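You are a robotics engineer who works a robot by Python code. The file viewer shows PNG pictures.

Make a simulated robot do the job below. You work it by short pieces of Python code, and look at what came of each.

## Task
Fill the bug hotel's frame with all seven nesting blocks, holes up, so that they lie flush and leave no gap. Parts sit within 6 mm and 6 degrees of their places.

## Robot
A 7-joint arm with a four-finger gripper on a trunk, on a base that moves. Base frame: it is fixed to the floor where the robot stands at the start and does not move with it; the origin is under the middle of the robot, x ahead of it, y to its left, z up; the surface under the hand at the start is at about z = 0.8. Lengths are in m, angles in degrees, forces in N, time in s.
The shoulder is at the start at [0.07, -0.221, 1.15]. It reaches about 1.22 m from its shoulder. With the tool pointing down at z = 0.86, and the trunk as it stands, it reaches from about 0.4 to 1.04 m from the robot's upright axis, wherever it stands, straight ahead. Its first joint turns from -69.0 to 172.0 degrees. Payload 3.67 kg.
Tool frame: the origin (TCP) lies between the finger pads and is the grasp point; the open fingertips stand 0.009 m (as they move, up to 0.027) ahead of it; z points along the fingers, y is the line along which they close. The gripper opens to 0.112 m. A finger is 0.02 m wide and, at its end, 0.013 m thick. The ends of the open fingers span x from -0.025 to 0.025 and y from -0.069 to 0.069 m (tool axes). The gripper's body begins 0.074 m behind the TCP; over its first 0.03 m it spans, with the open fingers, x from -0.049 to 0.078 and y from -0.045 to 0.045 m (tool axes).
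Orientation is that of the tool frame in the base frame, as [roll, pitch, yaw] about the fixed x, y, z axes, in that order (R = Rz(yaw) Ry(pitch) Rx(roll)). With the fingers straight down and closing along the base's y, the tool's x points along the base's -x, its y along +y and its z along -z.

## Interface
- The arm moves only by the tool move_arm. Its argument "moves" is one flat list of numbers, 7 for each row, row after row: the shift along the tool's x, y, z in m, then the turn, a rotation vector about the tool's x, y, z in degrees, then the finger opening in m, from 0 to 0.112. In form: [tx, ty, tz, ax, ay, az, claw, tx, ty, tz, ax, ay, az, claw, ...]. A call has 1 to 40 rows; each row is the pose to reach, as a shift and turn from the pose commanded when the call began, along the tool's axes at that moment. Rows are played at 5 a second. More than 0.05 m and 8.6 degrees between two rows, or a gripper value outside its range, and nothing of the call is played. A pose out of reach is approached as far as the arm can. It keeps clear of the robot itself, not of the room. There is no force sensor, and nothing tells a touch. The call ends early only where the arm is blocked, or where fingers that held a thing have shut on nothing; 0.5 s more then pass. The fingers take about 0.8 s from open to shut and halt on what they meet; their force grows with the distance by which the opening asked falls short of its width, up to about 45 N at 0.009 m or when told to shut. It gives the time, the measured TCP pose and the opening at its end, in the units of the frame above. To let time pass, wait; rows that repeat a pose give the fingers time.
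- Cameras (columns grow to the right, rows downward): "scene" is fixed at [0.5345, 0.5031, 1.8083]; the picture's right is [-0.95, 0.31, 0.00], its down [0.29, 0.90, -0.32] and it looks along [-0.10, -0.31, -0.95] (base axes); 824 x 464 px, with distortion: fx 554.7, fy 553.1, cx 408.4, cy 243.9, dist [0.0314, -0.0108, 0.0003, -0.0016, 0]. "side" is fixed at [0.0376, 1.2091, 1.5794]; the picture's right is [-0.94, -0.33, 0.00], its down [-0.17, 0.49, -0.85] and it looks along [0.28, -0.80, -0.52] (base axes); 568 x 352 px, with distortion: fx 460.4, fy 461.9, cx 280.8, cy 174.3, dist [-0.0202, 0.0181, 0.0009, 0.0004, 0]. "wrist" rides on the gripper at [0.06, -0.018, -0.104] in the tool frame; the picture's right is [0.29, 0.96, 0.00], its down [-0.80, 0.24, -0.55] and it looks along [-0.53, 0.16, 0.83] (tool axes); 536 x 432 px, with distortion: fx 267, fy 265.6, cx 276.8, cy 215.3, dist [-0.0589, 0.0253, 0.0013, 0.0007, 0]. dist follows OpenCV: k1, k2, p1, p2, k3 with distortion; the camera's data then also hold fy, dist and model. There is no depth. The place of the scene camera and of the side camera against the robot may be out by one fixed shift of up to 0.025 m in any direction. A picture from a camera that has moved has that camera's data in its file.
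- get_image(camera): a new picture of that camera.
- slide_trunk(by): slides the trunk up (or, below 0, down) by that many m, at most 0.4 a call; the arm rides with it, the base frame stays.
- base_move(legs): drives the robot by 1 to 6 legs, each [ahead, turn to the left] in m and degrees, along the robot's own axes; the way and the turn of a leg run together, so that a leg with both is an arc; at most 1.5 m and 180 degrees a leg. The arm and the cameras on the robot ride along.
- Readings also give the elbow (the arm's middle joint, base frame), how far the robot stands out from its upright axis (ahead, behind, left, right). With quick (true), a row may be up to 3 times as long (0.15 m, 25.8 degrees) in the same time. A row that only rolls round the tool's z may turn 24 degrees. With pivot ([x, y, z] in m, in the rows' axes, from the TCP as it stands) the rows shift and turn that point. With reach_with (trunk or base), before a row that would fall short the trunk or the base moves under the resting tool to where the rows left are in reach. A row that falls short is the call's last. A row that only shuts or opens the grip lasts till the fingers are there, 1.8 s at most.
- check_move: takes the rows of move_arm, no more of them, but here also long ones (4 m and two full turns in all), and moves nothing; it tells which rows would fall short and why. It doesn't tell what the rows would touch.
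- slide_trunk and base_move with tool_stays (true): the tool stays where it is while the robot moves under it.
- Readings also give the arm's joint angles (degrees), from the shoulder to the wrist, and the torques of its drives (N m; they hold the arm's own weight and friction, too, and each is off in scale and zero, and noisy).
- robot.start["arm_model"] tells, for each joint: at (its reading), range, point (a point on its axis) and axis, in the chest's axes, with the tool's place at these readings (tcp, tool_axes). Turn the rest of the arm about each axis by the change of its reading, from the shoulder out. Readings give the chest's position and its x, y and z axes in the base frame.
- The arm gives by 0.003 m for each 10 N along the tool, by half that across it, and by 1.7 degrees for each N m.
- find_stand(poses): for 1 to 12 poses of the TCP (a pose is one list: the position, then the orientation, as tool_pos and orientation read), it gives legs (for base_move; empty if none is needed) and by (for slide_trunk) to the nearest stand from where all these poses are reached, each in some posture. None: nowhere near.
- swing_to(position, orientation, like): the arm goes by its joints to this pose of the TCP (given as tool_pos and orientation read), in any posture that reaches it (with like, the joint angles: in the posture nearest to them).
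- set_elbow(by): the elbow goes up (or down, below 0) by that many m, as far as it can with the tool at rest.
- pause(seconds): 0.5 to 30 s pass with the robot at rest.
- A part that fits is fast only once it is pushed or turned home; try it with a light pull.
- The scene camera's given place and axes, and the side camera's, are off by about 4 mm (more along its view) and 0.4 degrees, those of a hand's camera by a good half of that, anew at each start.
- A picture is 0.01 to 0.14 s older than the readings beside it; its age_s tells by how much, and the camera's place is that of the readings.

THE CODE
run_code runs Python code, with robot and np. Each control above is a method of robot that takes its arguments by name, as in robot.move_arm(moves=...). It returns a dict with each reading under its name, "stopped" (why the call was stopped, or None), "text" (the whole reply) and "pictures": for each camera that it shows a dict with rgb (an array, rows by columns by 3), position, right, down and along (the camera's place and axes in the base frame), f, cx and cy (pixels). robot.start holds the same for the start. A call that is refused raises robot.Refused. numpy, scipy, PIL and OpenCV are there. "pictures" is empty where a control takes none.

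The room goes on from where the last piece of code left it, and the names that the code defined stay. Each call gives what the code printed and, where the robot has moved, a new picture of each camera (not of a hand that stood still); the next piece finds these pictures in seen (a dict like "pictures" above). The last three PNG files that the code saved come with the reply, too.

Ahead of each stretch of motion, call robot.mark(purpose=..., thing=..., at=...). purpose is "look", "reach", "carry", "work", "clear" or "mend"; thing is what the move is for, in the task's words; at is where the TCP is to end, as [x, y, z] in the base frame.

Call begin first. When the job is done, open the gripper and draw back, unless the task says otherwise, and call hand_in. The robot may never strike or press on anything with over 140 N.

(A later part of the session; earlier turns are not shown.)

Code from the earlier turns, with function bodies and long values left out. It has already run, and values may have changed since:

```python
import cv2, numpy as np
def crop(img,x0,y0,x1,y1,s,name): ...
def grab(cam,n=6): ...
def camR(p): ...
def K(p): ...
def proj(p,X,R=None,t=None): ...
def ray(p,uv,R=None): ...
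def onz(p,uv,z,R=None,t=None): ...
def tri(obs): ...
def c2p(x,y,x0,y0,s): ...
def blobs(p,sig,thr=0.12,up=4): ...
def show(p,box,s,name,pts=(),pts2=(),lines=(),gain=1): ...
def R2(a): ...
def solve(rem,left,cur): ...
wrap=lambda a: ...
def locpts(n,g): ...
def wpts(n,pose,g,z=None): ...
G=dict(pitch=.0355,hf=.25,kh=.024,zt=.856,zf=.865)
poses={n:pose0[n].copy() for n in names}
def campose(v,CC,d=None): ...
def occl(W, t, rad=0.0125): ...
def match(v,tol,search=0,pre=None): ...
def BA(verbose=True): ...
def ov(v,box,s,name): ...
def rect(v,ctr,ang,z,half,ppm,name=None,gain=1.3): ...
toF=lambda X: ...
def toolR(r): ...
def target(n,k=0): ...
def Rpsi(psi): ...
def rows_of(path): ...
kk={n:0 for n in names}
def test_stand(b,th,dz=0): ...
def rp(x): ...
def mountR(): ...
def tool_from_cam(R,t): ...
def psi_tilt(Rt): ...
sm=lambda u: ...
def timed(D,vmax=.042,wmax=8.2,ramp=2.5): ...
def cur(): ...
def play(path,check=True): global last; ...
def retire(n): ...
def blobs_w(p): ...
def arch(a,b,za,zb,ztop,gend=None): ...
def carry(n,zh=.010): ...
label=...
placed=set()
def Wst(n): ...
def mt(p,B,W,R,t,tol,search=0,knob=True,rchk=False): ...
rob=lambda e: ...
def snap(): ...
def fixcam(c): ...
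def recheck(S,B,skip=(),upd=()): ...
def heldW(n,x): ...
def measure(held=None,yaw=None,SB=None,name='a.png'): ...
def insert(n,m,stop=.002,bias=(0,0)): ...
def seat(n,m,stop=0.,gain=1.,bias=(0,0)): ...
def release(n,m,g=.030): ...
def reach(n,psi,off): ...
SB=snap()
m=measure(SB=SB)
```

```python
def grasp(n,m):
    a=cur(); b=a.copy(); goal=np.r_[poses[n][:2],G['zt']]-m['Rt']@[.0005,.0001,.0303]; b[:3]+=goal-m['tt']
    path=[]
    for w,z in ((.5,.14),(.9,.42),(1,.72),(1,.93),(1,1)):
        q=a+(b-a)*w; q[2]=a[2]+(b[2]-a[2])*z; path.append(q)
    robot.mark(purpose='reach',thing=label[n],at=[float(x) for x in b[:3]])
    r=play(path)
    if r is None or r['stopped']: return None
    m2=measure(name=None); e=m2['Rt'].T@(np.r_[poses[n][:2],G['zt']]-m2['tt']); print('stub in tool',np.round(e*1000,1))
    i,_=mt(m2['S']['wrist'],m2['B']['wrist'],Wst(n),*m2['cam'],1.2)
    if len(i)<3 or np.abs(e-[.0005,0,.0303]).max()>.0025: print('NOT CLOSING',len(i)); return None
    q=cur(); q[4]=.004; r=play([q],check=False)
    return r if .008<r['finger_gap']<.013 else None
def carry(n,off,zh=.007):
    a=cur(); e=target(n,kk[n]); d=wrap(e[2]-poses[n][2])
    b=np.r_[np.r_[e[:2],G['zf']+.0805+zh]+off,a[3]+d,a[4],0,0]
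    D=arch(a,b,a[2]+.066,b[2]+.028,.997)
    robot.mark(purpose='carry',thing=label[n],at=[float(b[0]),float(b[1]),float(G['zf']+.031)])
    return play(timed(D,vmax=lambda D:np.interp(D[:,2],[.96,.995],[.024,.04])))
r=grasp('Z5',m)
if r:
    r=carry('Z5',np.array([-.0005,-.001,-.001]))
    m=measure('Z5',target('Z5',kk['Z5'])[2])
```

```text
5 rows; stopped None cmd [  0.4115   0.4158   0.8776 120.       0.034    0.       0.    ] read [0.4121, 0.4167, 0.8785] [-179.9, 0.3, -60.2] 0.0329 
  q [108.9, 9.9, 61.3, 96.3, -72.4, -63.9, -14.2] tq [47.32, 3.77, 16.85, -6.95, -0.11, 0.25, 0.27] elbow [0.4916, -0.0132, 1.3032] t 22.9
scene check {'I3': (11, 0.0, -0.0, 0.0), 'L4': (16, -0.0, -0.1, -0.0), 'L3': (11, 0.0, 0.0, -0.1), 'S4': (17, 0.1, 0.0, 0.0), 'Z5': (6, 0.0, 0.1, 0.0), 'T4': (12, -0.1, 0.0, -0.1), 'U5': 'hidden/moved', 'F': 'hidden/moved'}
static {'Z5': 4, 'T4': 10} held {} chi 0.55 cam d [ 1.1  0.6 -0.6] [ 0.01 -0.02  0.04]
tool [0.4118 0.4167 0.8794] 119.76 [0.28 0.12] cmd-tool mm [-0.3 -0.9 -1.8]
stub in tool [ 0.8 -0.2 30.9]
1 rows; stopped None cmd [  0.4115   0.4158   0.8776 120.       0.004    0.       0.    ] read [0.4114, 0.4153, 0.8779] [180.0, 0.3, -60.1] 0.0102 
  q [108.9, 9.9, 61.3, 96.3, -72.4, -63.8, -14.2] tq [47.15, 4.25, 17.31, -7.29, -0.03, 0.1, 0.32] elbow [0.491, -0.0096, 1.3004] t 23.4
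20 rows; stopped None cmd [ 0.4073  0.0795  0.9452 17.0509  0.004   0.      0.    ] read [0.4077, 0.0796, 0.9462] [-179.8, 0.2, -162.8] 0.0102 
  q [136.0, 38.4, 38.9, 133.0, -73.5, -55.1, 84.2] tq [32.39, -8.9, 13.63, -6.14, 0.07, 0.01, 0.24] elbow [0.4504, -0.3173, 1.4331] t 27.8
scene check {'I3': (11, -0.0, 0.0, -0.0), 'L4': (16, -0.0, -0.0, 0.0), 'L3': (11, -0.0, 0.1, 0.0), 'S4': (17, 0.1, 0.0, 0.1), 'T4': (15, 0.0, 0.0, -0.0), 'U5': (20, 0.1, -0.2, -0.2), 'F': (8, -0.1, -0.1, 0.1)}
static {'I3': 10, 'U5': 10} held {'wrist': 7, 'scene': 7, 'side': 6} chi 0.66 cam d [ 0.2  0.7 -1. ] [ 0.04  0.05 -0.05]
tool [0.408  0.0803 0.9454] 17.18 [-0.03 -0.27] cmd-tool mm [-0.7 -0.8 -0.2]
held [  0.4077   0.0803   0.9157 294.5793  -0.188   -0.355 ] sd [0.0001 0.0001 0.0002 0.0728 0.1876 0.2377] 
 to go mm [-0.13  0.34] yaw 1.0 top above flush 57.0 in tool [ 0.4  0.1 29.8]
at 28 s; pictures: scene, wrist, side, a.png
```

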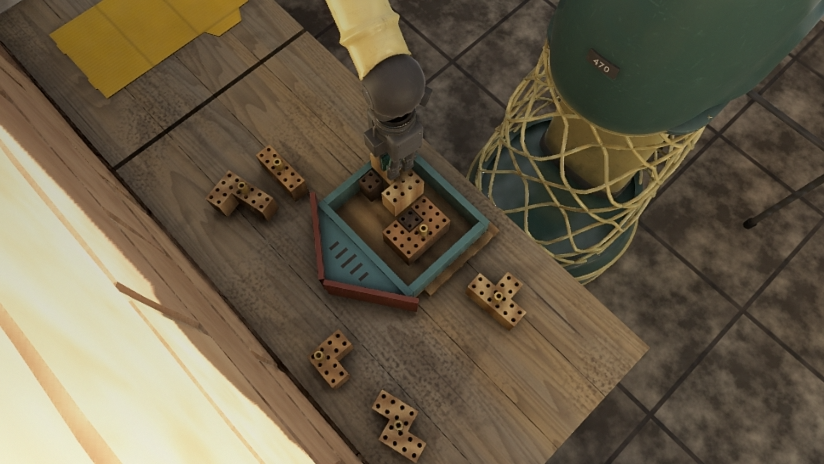

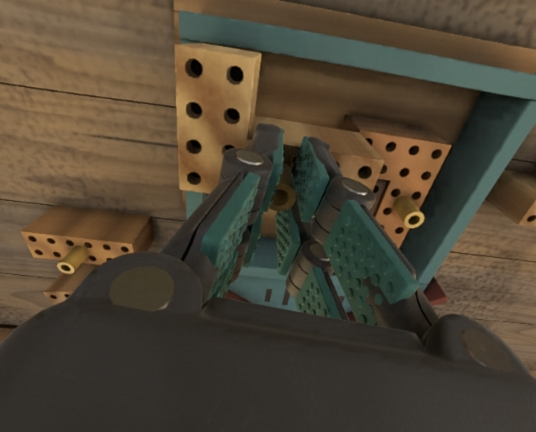

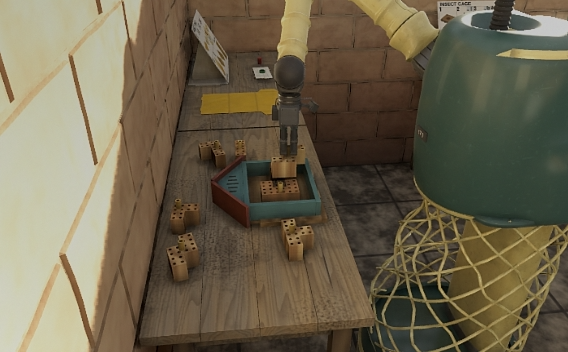

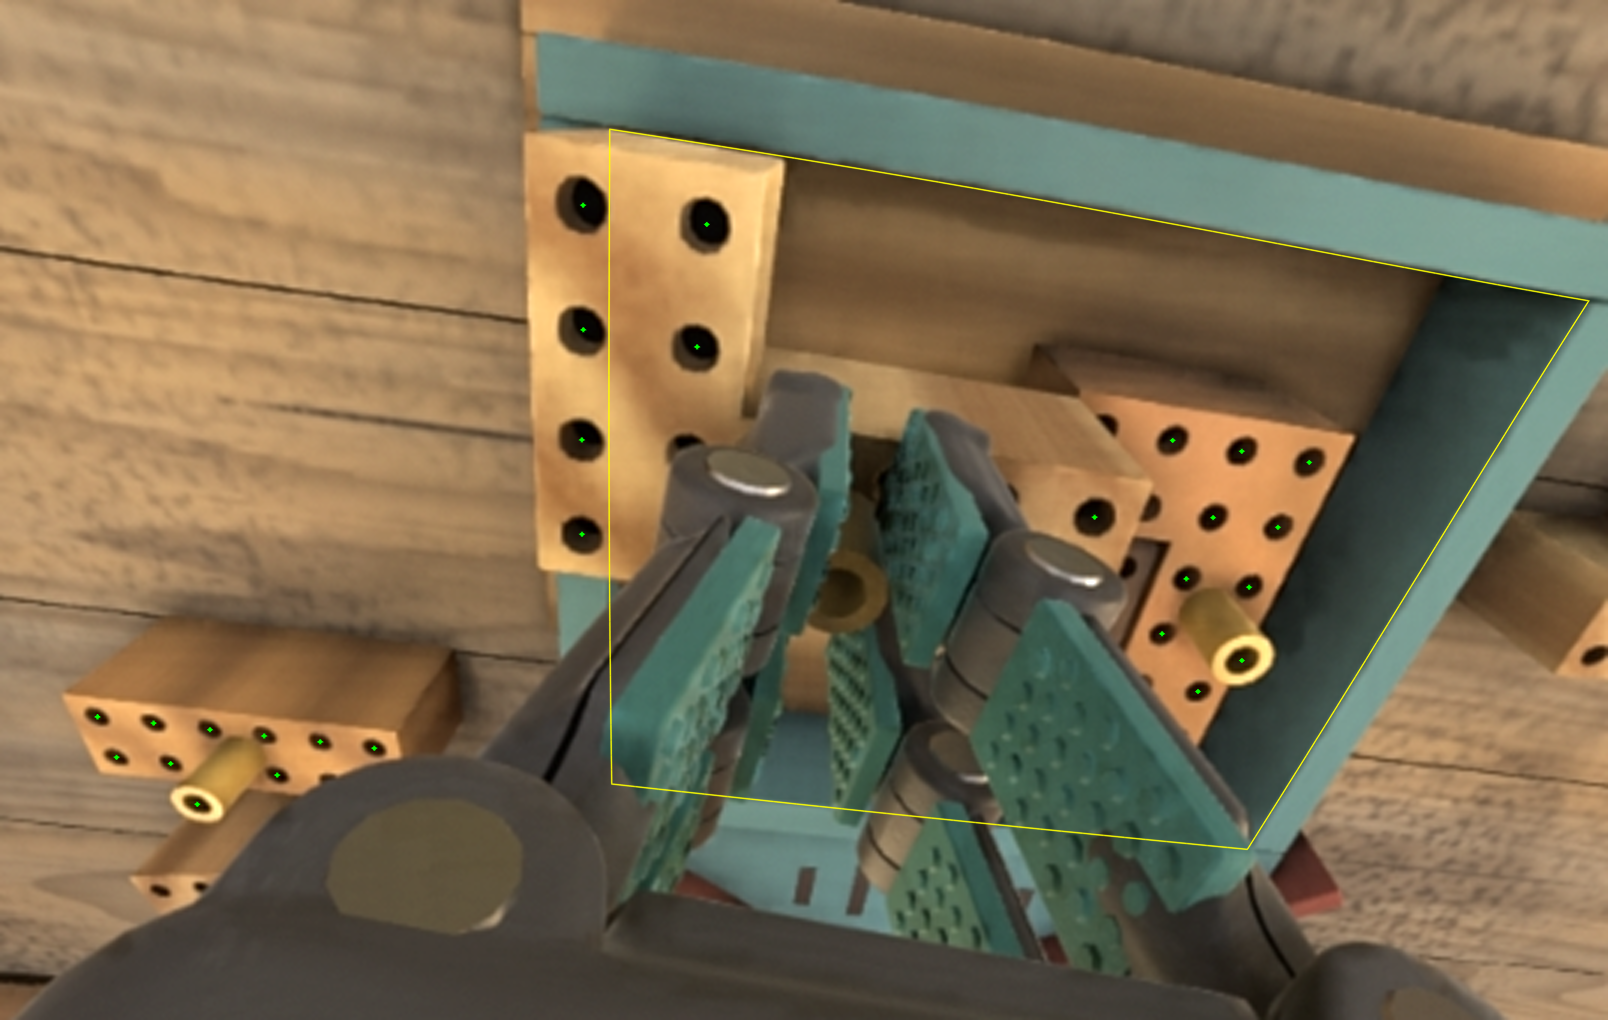

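```python
recheck(m['S'],m['B'],skip=['Z5'],upd=['U5'])
r=insert('Z5',m,stop=.002)
m=measure('Z5',target('Z5',kk['Z5'])[2])
```

```text
scene check {'I3': (11, -0.0, 0.0, -0.0), 'L4': (16, -0.0, -0.0, 0.0), 'L3': (11, -0.0, 0.1, 0.0), 'S4': (17, 0.1, 0.0, 0.1), 'T4': (15, 0.0, 0.0, -0.0), 'U5': (20, 0.1, -0.2, -0.2), 'F': (8, -0.1, -0.1, 0.1)}
9 rows; stopped None cmd [ 0.4072  0.0799  0.8902 18.0507  0.004   0.      0.    ] read [0.4064, 0.08, 0.8895] [-179.8, 0.2, -162.0] 0.0102 
  q [131.2, 36.1, 36.4, 133.0, -80.3, -50.6, 87.8] tq [32.99, -8.17, 12.71, -3.54, 0.52, 0.06, 0.39] elbow [0.4691, -0.2899, 1.4132] t 30.1
scene check {'I3': (11, -0.0, 0.0, 0.0), 'L4': (16, -0.0, -0.0, -0.0), 'L3': (11, -0.0, 0.1, 0.0), 'S4': (17, 0.1, 0.0, 0.1), 'T4': (15, 0.0, 0.0, -0.0), 'U5': (20, 0.0, -0.0, 0.1), 'F': (8, -0.0, -0.0, 0.1)}
static {'I3': 6, 'U5': 13} held {'wrist': 7, 'scene': 7, 'side': 3} chi 0.77 cam d [-0.4 -0.3 -0.5] [ 0.02  0.03 -0.11]
tool [0.4068 0.0805 0.8905] 17.84 [-0.12 -0.26] cmd-tool mm [ 0.4 -0.6 -0.3]
held [  0.4065   0.0804   0.8606 295.2078  -0.2772  -0.5231] sd [0.0001 0.0001 0.0002 0.072  0.2258 0.2775] 
 to go mm [0.98 0.3 ] yaw 0.37 top above flush 2.0 in tool [ 0.4  0.1 29.9]
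at 30 s; pictures: scene, wrist, side, a.png
```

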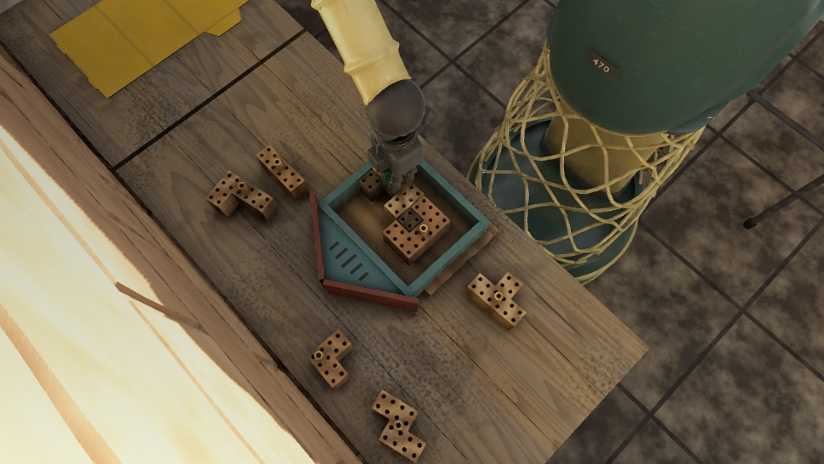

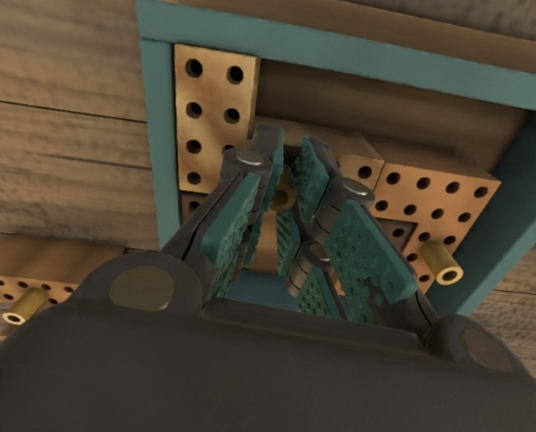

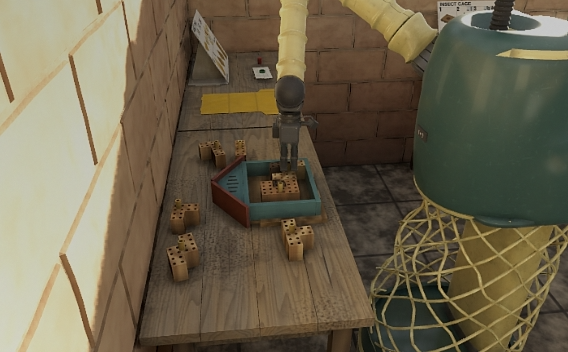

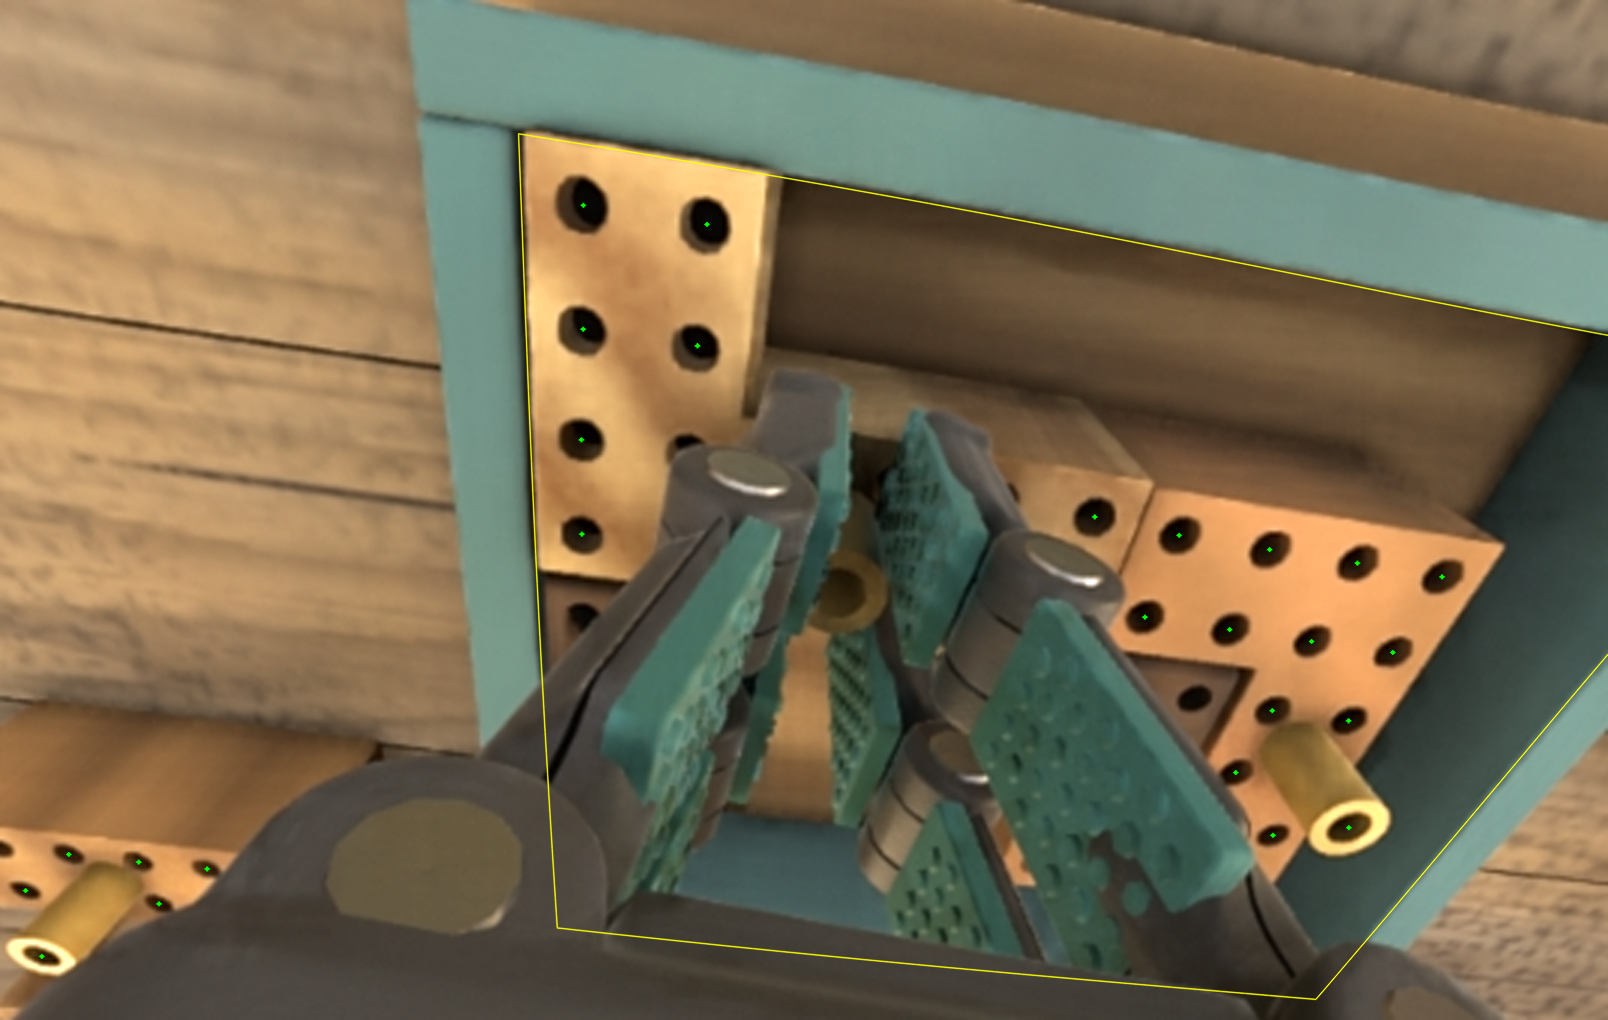

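```python
r=seat('Z5',m,stop=.0002,gain=.9)
m=measure('Z5',target('Z5',kk['Z5'])[2],name=None)
if m['h']<.0012 and np.linalg.norm(m['dxy'])<.001:
    release('Z5',m)
    r=reach('S4',18,np.array([-.0005,-.0008,-.001]))
    SB=snap(); m=measure(SB=SB)
    print('stub - tool',np.round((poses['S4'][:2]-m['tt'][:2])*1000,1))
```

```text
3 rows; stopped None cmd [ 0.408   0.0801  0.8884 18.3848  0.004   0.      0.    ] read [0.4067, 0.081, 0.8879] [-179.9, 0.2, -161.6] 0.0102 
  q [131.0, 36.1, 36.3, 132.8, -80.3, -50.5, 87.2] tq [33.67, -7.44, 12.92, -4.78, -0.13, 0.12, 0.36] elbow [0.4737, -0.2892, 1.4121] t 30.7
scene check {'I3': (11, -0.0, 0.0, 0.0), 'L4': (16, -0.0, -0.0, -0.0), 'L3': (11, -0.0, 0.1, 0.0), 'S4': (17, 0.1, 0.0, 0.1), 'T4': (15, 0.0, 0.0, -0.0), 'U5': (20, 0.0, -0.0, 0.1), 'F': (8, 0.0, 0.0, 0.1)}
static {'I3': 4, 'U5': 13, 'F': 2} held {'wrist': 7, 'scene': 8, 'side': 4} chi 0.9 cam d [-0.8 -0.3 -2.3] [-0.14 -0.05 -0.04]
tool [0.4075 0.081  0.8886] 18.3 [-0.13 -0.16] cmd-tool mm [ 0.5 -0.8 -0.2]
held [  0.4071   0.081    0.8588 295.6582  -0.4244  -0.2641] sd [0.0001 0.0001 0.0002 0.0737 0.2271 0.2673] 
 to go mm [ 0.57 -0.15] yaw -0.08 top above flush 0.2 in tool [ 0.5  0.2 29.7]
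1 rows; stopped None cmd [ 0.408   0.0801  0.8884 18.3848  0.03    0.      0.    ] read [0.407, 0.0808, 0.8876] [-179.9, 0.2, -161.6] 0.0298 
  q [130.9, 36.2, 36.3, 132.8, -80.4, -50.5, 87.2] tq [33.8, -8.15, 12.66, -4.42, -0.06, 0.08, 0.34] elbow [0.4722, -0.29, 1.4135] t 31.3
17 rows; stopped None cmd [ 0.5369  0.4977  0.9095 18.      0.034   0.      0.    ] read [0.5357, 0.4998, 0.9095] [-179.9, 0.1, -162.1] 0.0327 
  q [109.9, 0.9, 53.8, 70.5, -56.7, -66.0, 66.0] tq [53.56, 6.27, 13.89, -10.31, -0.09, 0.16, 0.33] elbow [0.4568, 0.0587, 1.3068] t 35.3
scene check {'I3': (11, 0.0, -0.0, -0.0), 'L4': (16, 0.0, -0.0, 0.0), 'L3': (11, -0.0, 0.1, 0.0), 'S4': 'hidden/moved', 'Z5': (20, 0.3, -0.1, 0.0), 'T4': (15, 0.0, 0.0, -0.1), 'U5': (19, -0.0, -0.0, 0.1), 'F': (4, -0.2, -0.1, -0.5)}
static {'L3': 6, 'S4': 8} held {} chi 0.83 cam d [ 1.5  0.2 -1.5] [-0.03  0.02 -0.15]
tool [0.5388 0.4986 0.9102] 17.75 [ 0.06 -0.1 ] cmd-tool mm [-1.9 -1.  -0.7]
stub - tool [-1.4 -0.2]
at 35 s; pictures: scene, wrist, side, a.png
```

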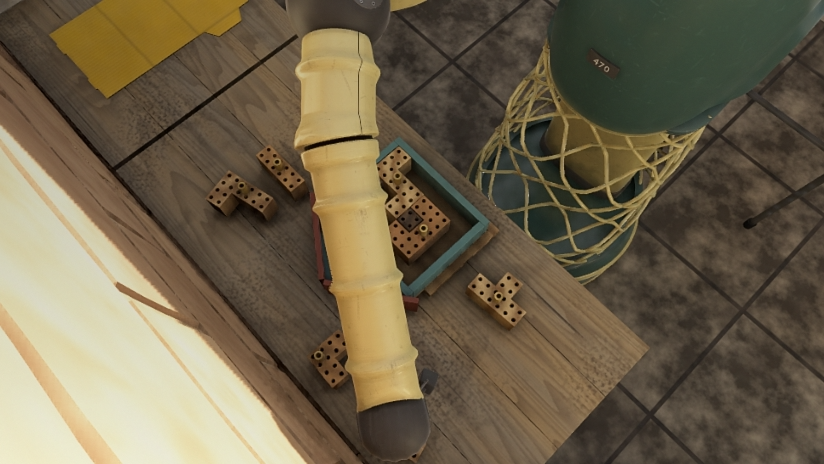

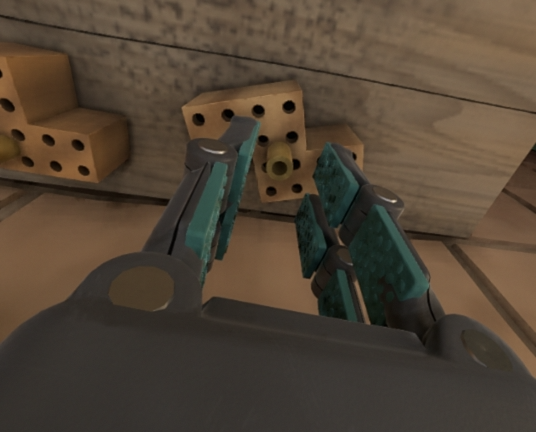

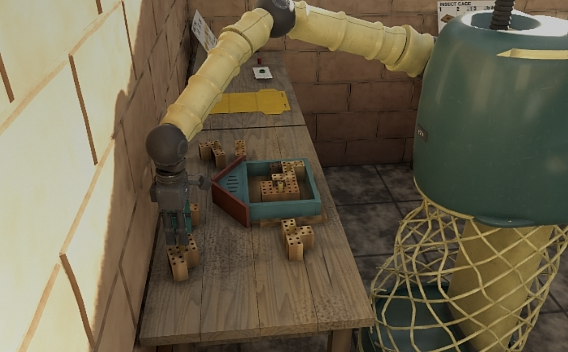

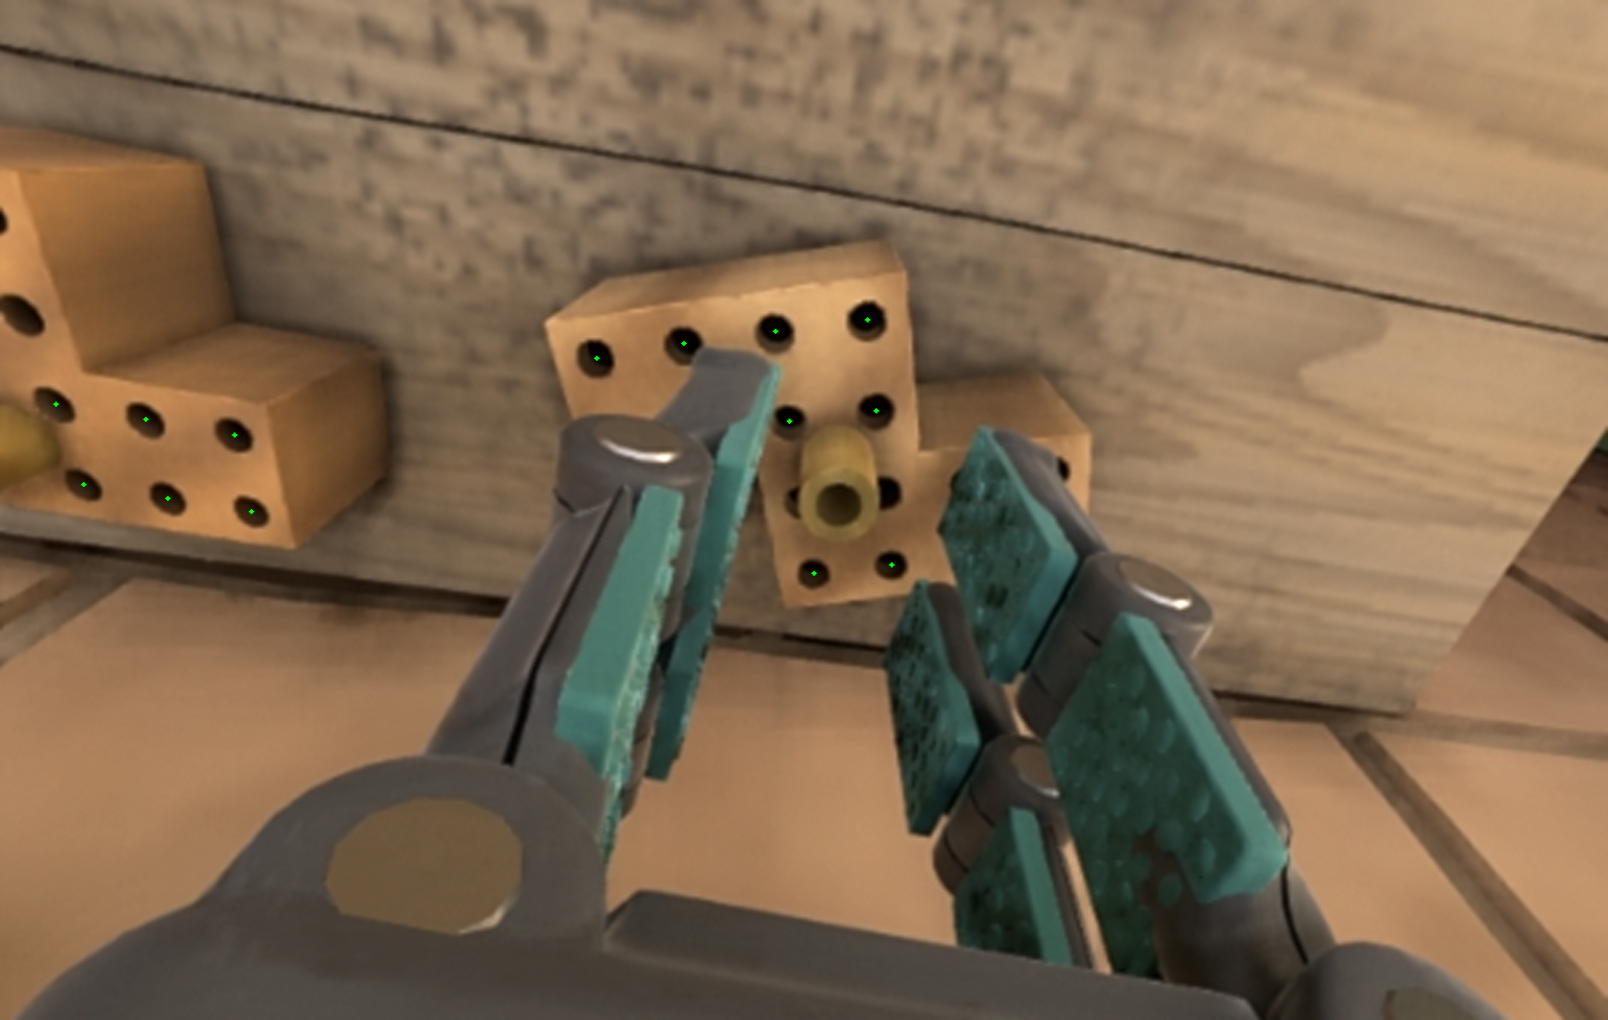

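```python
recheck(m['S'],m['B'],upd=['Z5'])
r=grasp('S4',m)
if r:
    r=carry('S4',np.array([-.0005,-.0008,-.0005]))
    m=measure('S4',target('S4',kk['S4'])[2])
```

```text
scene check {'I3': (11, 0.0, -0.0, -0.0), 'L4': (16, 0.0, -0.0, 0.0), 'L3': (11, -0.0, 0.1, 0.0), 'S4': 'hidden/moved', 'Z5': (20, 0.3, -0.1, 0.0), 'T4': (15, 0.0, 0.0, -0.1), 'U5': (19, -0.0, -0.0, 0.1), 'F': (4, -0.2, -0.1, -0.5)}
5 rows; stopped None cmd [ 0.5359  0.4975  0.8781 18.      0.034   0.      0.    ] read [0.537, 0.4981, 0.8784] [-179.9, 0.1, -162.2] 0.0327 
  q [107.9, 0.6, 53.2, 70.4, -58.0, -64.4, 66.6] tq [53.14, 5.11, 14.05, -10.13, -0.01, 0.21, 0.39] elbow [0.4606, 0.0609, 1.2904] t 36.4
scene check {'I3': (11, 0.0, -0.0, -0.0), 'L4': (16, 0.0, -0.1, 0.0), 'L3': (11, -0.1, 0.0, -0.0), 'S4': 'hidden/moved', 'Z5': (19, 0.0, 0.0, 0.1), 'T4': (15, 0.0, 0.0, -0.1), 'U5': (20, -0.0, -0.0, 0.1), 'F': (4, -0.2, -0.1, -0.6)}
static {'L3': 3, 'S4': 5} held {} chi 1.08 cam d [-0.4  0.1 -1.4] [ 0.04  0.01 -0.3 ]
tool [0.5382 0.4981 0.8793] 17.6 [ 0.17 -0.18] cmd-tool mm [-2.3 -0.5 -1.2]
stub in tool [ 0.8  0.6 30.8]
1 rows; stopped None cmd [ 0.5359  0.4975  0.8781 18.      0.004   0.      0.    ] read [0.5365, 0.4982, 0.8781] [-179.9, 0.1, -162.2] 0.0102 
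  q [107.9, 0.5, 53.2, 70.4, -58.0, -64.4, 66.6] tq [53.69, 5.83, 14.69, -10.91, 0.04, 0.05, 0.33] elbow [0.4604, 0.0587, 1.2884] t 37.2
19 rows; stopped None cmd [ 0.48    0.0946  0.9457 91.8516  0.004   0.      0.    ] read [0.4795, 0.0937, 0.9463] [179.8, -0.1, -88.3] 0.0102 
  q [123.6, 46.2, 52.0, 123.9, -76.8, -67.9, 3.8] tq [36.32, -8.25, 16.23, -6.02, 0.03, 0.05, 0.29] elbow [0.4898, -0.3546, 1.3419] t 41.5
scene check {'I3': (11, 0.0, -0.1, -0.1), 'L4': (16, -0.0, -0.0, -0.0), 'L3': (11, -0.0, 0.1, 0.1), 'Z5': (17, -0.1, 0.1, 0.1), 'T4': (15, 0.0, 0.0, -0.0), 'U5': (20, 0.0, -0.0, 0.0), 'F': (4, -0.3, -0.2, -0.5)}
static {'Z5': 11, 'F': 4} held {'wrist': 3, 'scene': 8, 'side': 6} chi 0.87 cam d [2.  0.5 0. ] [-0.07 -0.11  0.02]
tool [0.48   0.0945 0.9478] 91.7 [-0.04  0.09] cmd-tool mm [ 0.   0.1 -2.2]
held [  0.4801   0.094    0.9175 116.909   -0.0728   0.0463] sd [0.0001 0.0001 0.0002 0.1547 0.4517 0.2536] 
 to go mm [0.41 1.42] yaw -1.33 top above flush 58.8 in tool [ 0.5 -0.2 30.4]
at 41 s; pictures: scene, wrist, side, a.png
```

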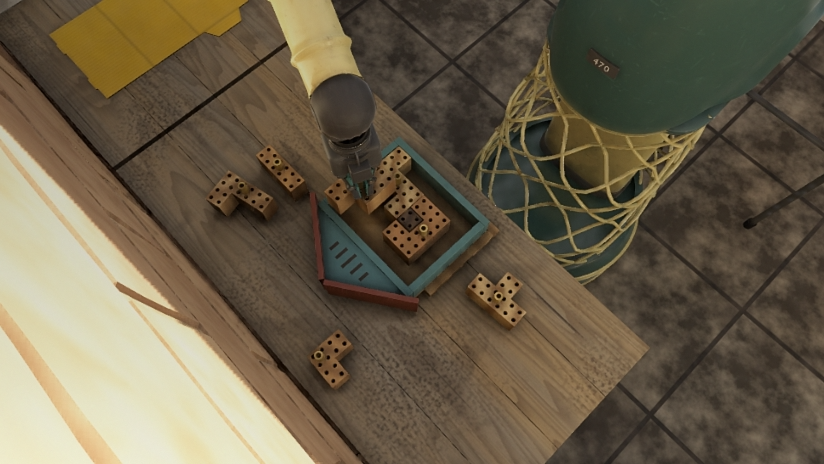

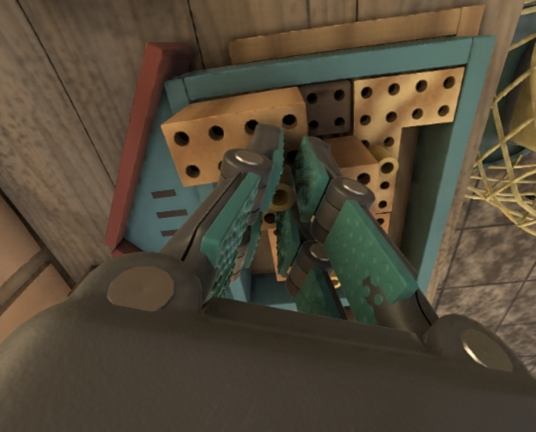

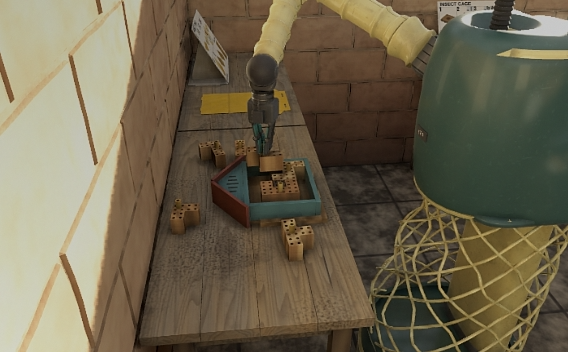

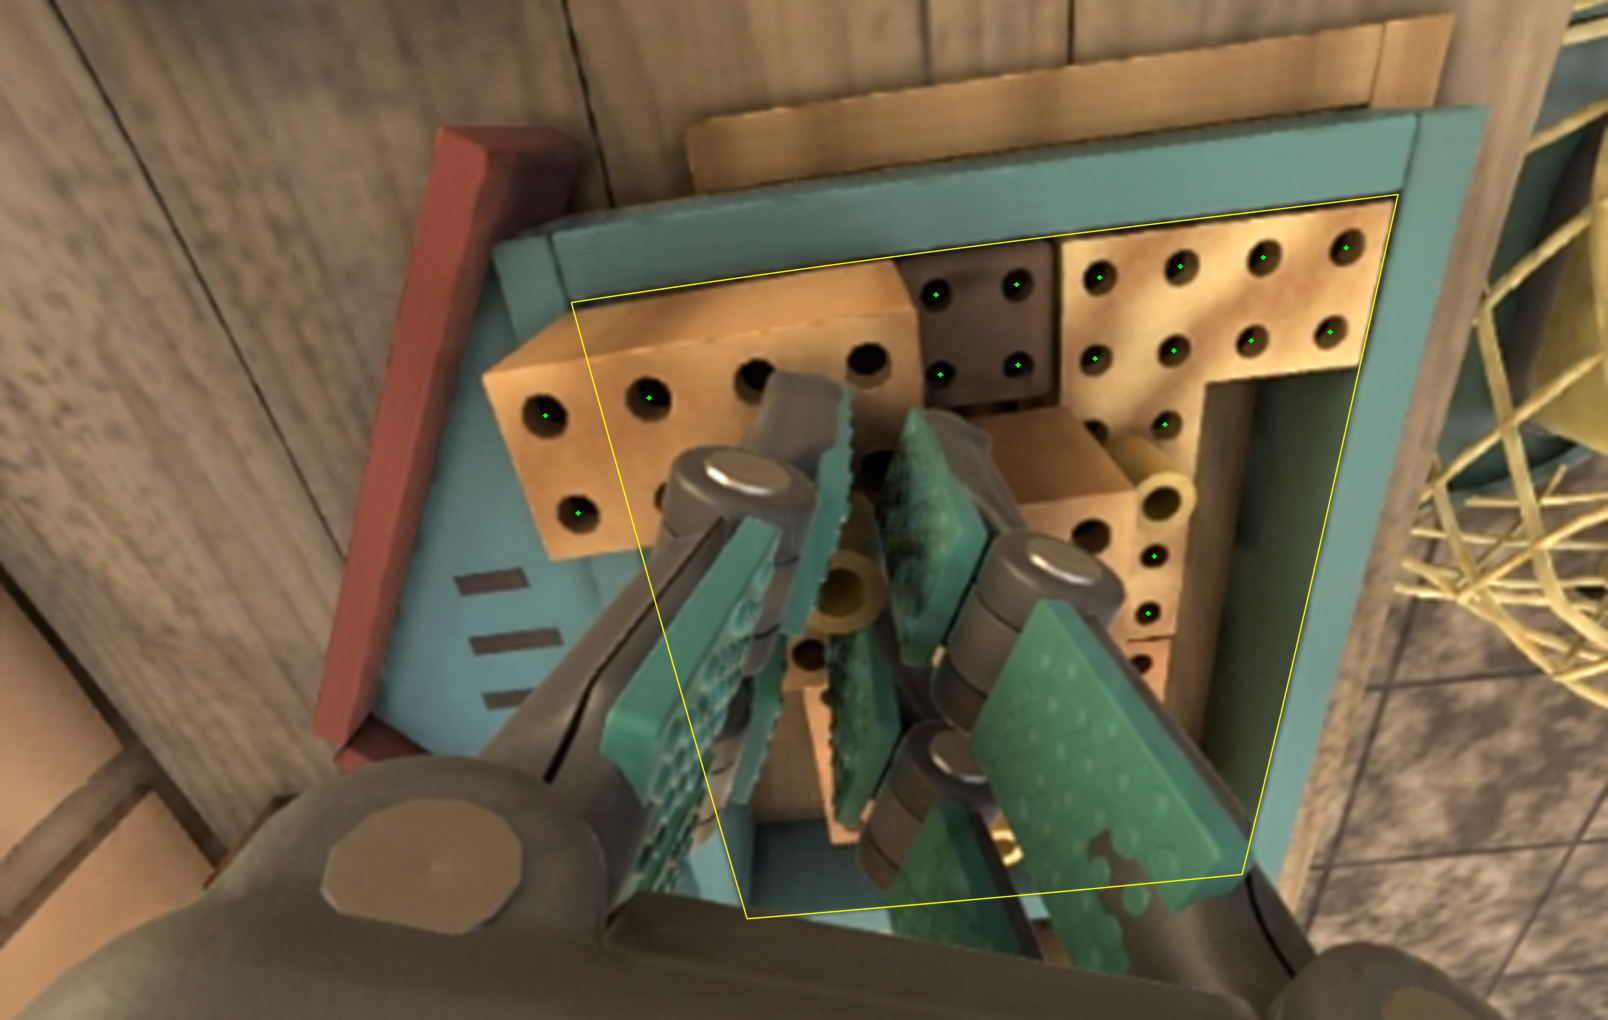

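```python
r=insert('S4',m,stop=.002,bias=(.0002,0))
m=measure('S4',target('S4',kk['S4'])[2])
```

```text
9 rows; stopped None cmd [ 0.4806  0.096   0.8889 90.5218  0.004   0.      0.    ] read [0.4794, 0.0947, 0.888] [179.8, 0.1, -89.3] 0.0097 
  q [118.8, 45.0, 50.2, 123.6, -82.1, -64.1, 6.9] tq [37.71, -6.89, 16.69, -3.64, -0.01, 0.19, 0.34] elbow [0.504, -0.3385, 1.3179] t 43.6
scene check {'I3': (11, -0.0, -0.0, -0.0), 'L4': (16, -0.0, -0.0, 0.0), 'L3': (11, -0.0, 0.1, 0.0), 'Z5': (19, -0.1, 0.1, 0.0), 'T4': (15, 0.0, 0.0, -0.1), 'U5': (20, 0.0, -0.0, 0.1), 'F': (4, -0.3, -0.2, -0.5)}
static {'Z5': 13, 'U5': 2, 'F': 3} held {'wrist': 4, 'scene': 7, 'side': 5} chi 1.0 cam d [1.2 0.7 0.3] [-0.14 -0.09 -0.04]
tool [0.4804 0.0966 0.8903] 90.72 [-0.16  0.22] cmd-tool mm [ 0.2 -0.6 -1.4]
held [  0.4803   0.0961   0.8603 115.8083  -0.304    0.0675] sd [0.0001 0.0001 0.0001 0.087  0.4548 0.1773] 
 to go mm [ 0.25 -0.48] yaw -0.23 top above flush 1.6 in tool [ 0.5 -0.  30. ]
at 44 s; pictures: scene, wrist, side, a.png
```

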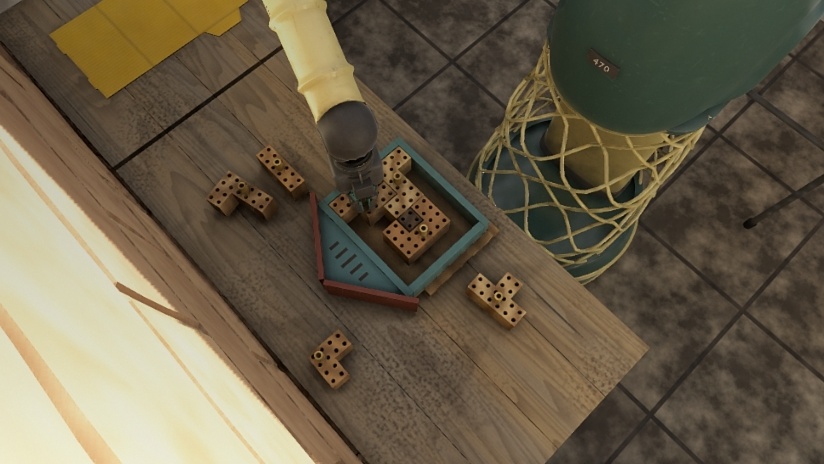

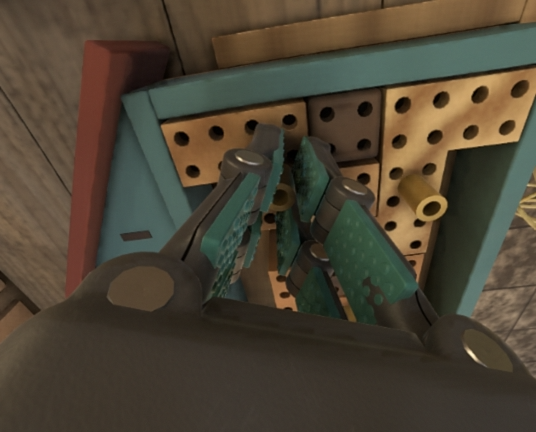

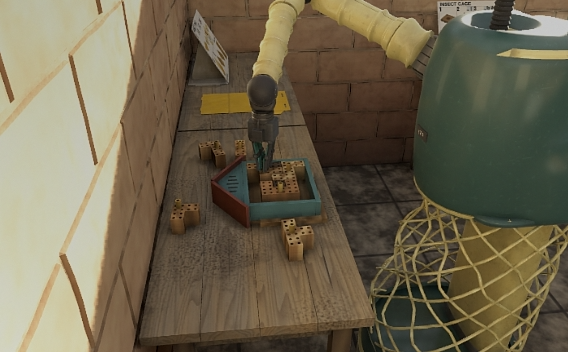

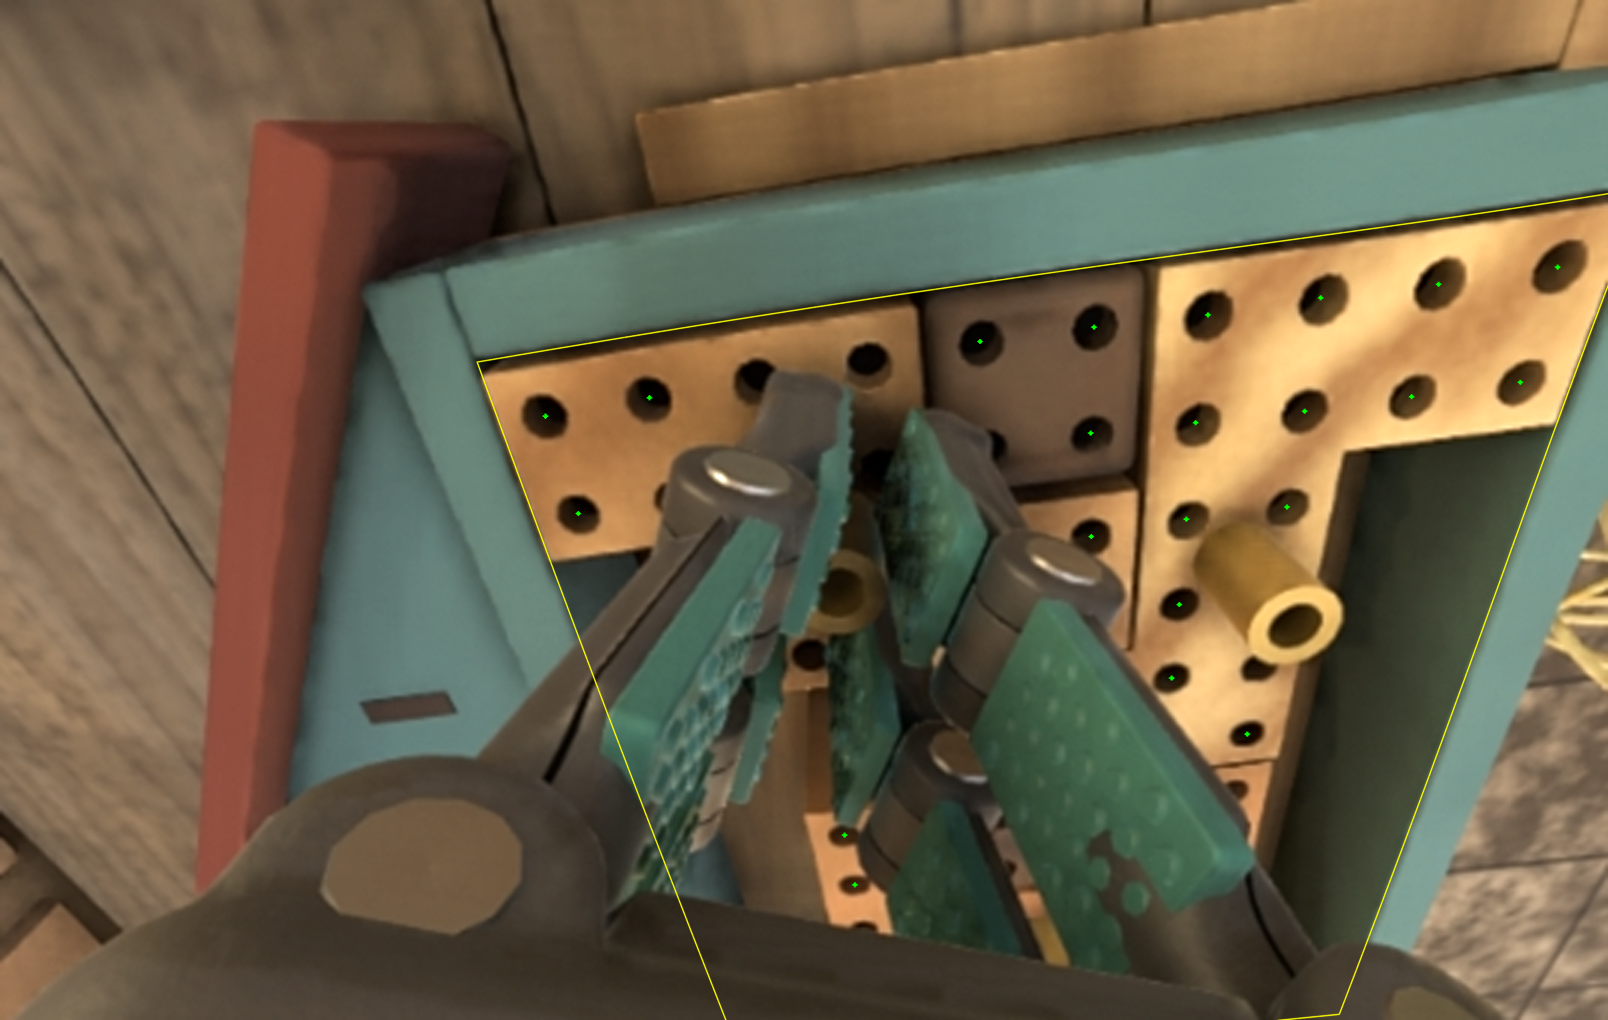

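```python
def finish_and_next(n,m,nx,psi,off,bias=(0,0)):
    r=seat(n,m,stop=.0002,gain=.9,bias=bias)
    m=measure(n,target(n,kk[n])[2],name=None)
    if m['h']<.0012 and np.linalg.norm(m['dxy'])<.0014:
        release(n,m)
        r=reach(nx,psi,off)
        m=measure()
        print('stub - tool',np.round((poses[nx][:2]-m['tt'][:2])*1000,1))
    return m
m=finish_and_next('S4',m,'T4',33,np.array([-.0005,-.0003,-.001]),bias=(0,-.0002))
```

```text
3 rows; stopped None cmd [ 0.4808  0.0954  0.8875 90.3154  0.004   0.      0.    ] read [0.4793, 0.0944, 0.8879] [179.8, 0.0, -89.7] 0.0097 
  q [118.8, 45.1, 50.0, 123.6, -82.3, -63.9, 7.5] tq [36.81, -6.75, 15.98, -3.56, -0.01, 0.19, 0.36] elbow [0.5032, -0.3386, 1.3156] t 44.3
scene check {'I3': (11, -0.0, -0.0, -0.0), 'L4': (16, -0.0, -0.0, 0.0), 'L3': (11, -0.0, 0.1, 0.0), 'Z5': (19, -0.1, 0.1, 0.1), 'T4': (15, 0.0, 0.0, -0.1), 'U5': (20, -0.0, -0.0, 0.1), 'F': (4, -0.3, -0.2, -0.5)}
static {'Z5': 11, 'U5': 2, 'F': 3} held {'wrist': 3, 'scene': 8, 'side': 4} chi 0.88 cam d [ 2.1  1.4 -0.5] [-0.2  -0.08  0.08]
tool [0.4807 0.0963 0.8888] 90.27 [-0.08  0.16] cmd-tool mm [ 0.1 -0.9 -1.3]
held [  0.4807   0.0958   0.8584 115.3393   0.0763  -0.4343] sd [0.0001 0.0001 0.0002 0.1529 0.4663 0.2634] 
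 to go mm [-0.44 -0.5 ] yaw 0.24 top above flush -0.3 in tool [ 0.4 -0.1 30.4]
1 rows; stopped None cmd [ 0.4808  0.0954  0.8875 90.3154  0.03    0.      0.    ] read [0.4797, 0.094, 0.8876] [179.8, 0.1, -89.7] 0.0295 
  q [118.8, 45.1, 50.0, 123.6, -82.3, -63.9, 7.4] tq [35.68, -7.89, 16.13, -4.35, 0.04, 0.05, 0.3] elbow [0.5032, -0.3386, 1.3156] t 44.9
14 rows; stopped None cmd [ 0.3078  0.3491  0.9095 33.      0.034   0.      0.    ] read [0.3073, 0.3493, 0.9107] [179.7, 0.0, -147.1] 0.0326 
  q [119.9, 9.1, 57.3, 113.1, -69.0, -55.5, 83.9] tq [41.74, 6.72, 14.72, -7.4, -0.11, 0.29, 0.23] elbow [0.4597, -0.0266, 1.3881] t 48.3
scene check {'I3': (11, -0.0, -0.0, -0.0), 'L4': (16, -0.0, -0.0, -0.0), 'L3': (11, 0.0, -0.0, -0.1), 'S4': (16, 0.0, -0.1, 0.1), 'Z5': (20, 0.1, 0.0, 0.0), 'T4': (5, 0.6, 0.2, -0.0), 'U5': (20, 0.0, -0.0, 0.1), 'F': (8, 0.0, 0.0, 0.0)}
static {'T4': 8} held {} chi 0.56 cam d [ 1.4 -0.2 -1.1] [-0.05 -0.05  0.08]
tool [0.3082 0.3515 0.9116] 32.94 [0.31 0.08] cmd-tool mm [-0.5 -2.4 -2.1]
stub - tool [ 0.  -2.1]
at 48 s; pictures: scene, wrist, side, a.png
```

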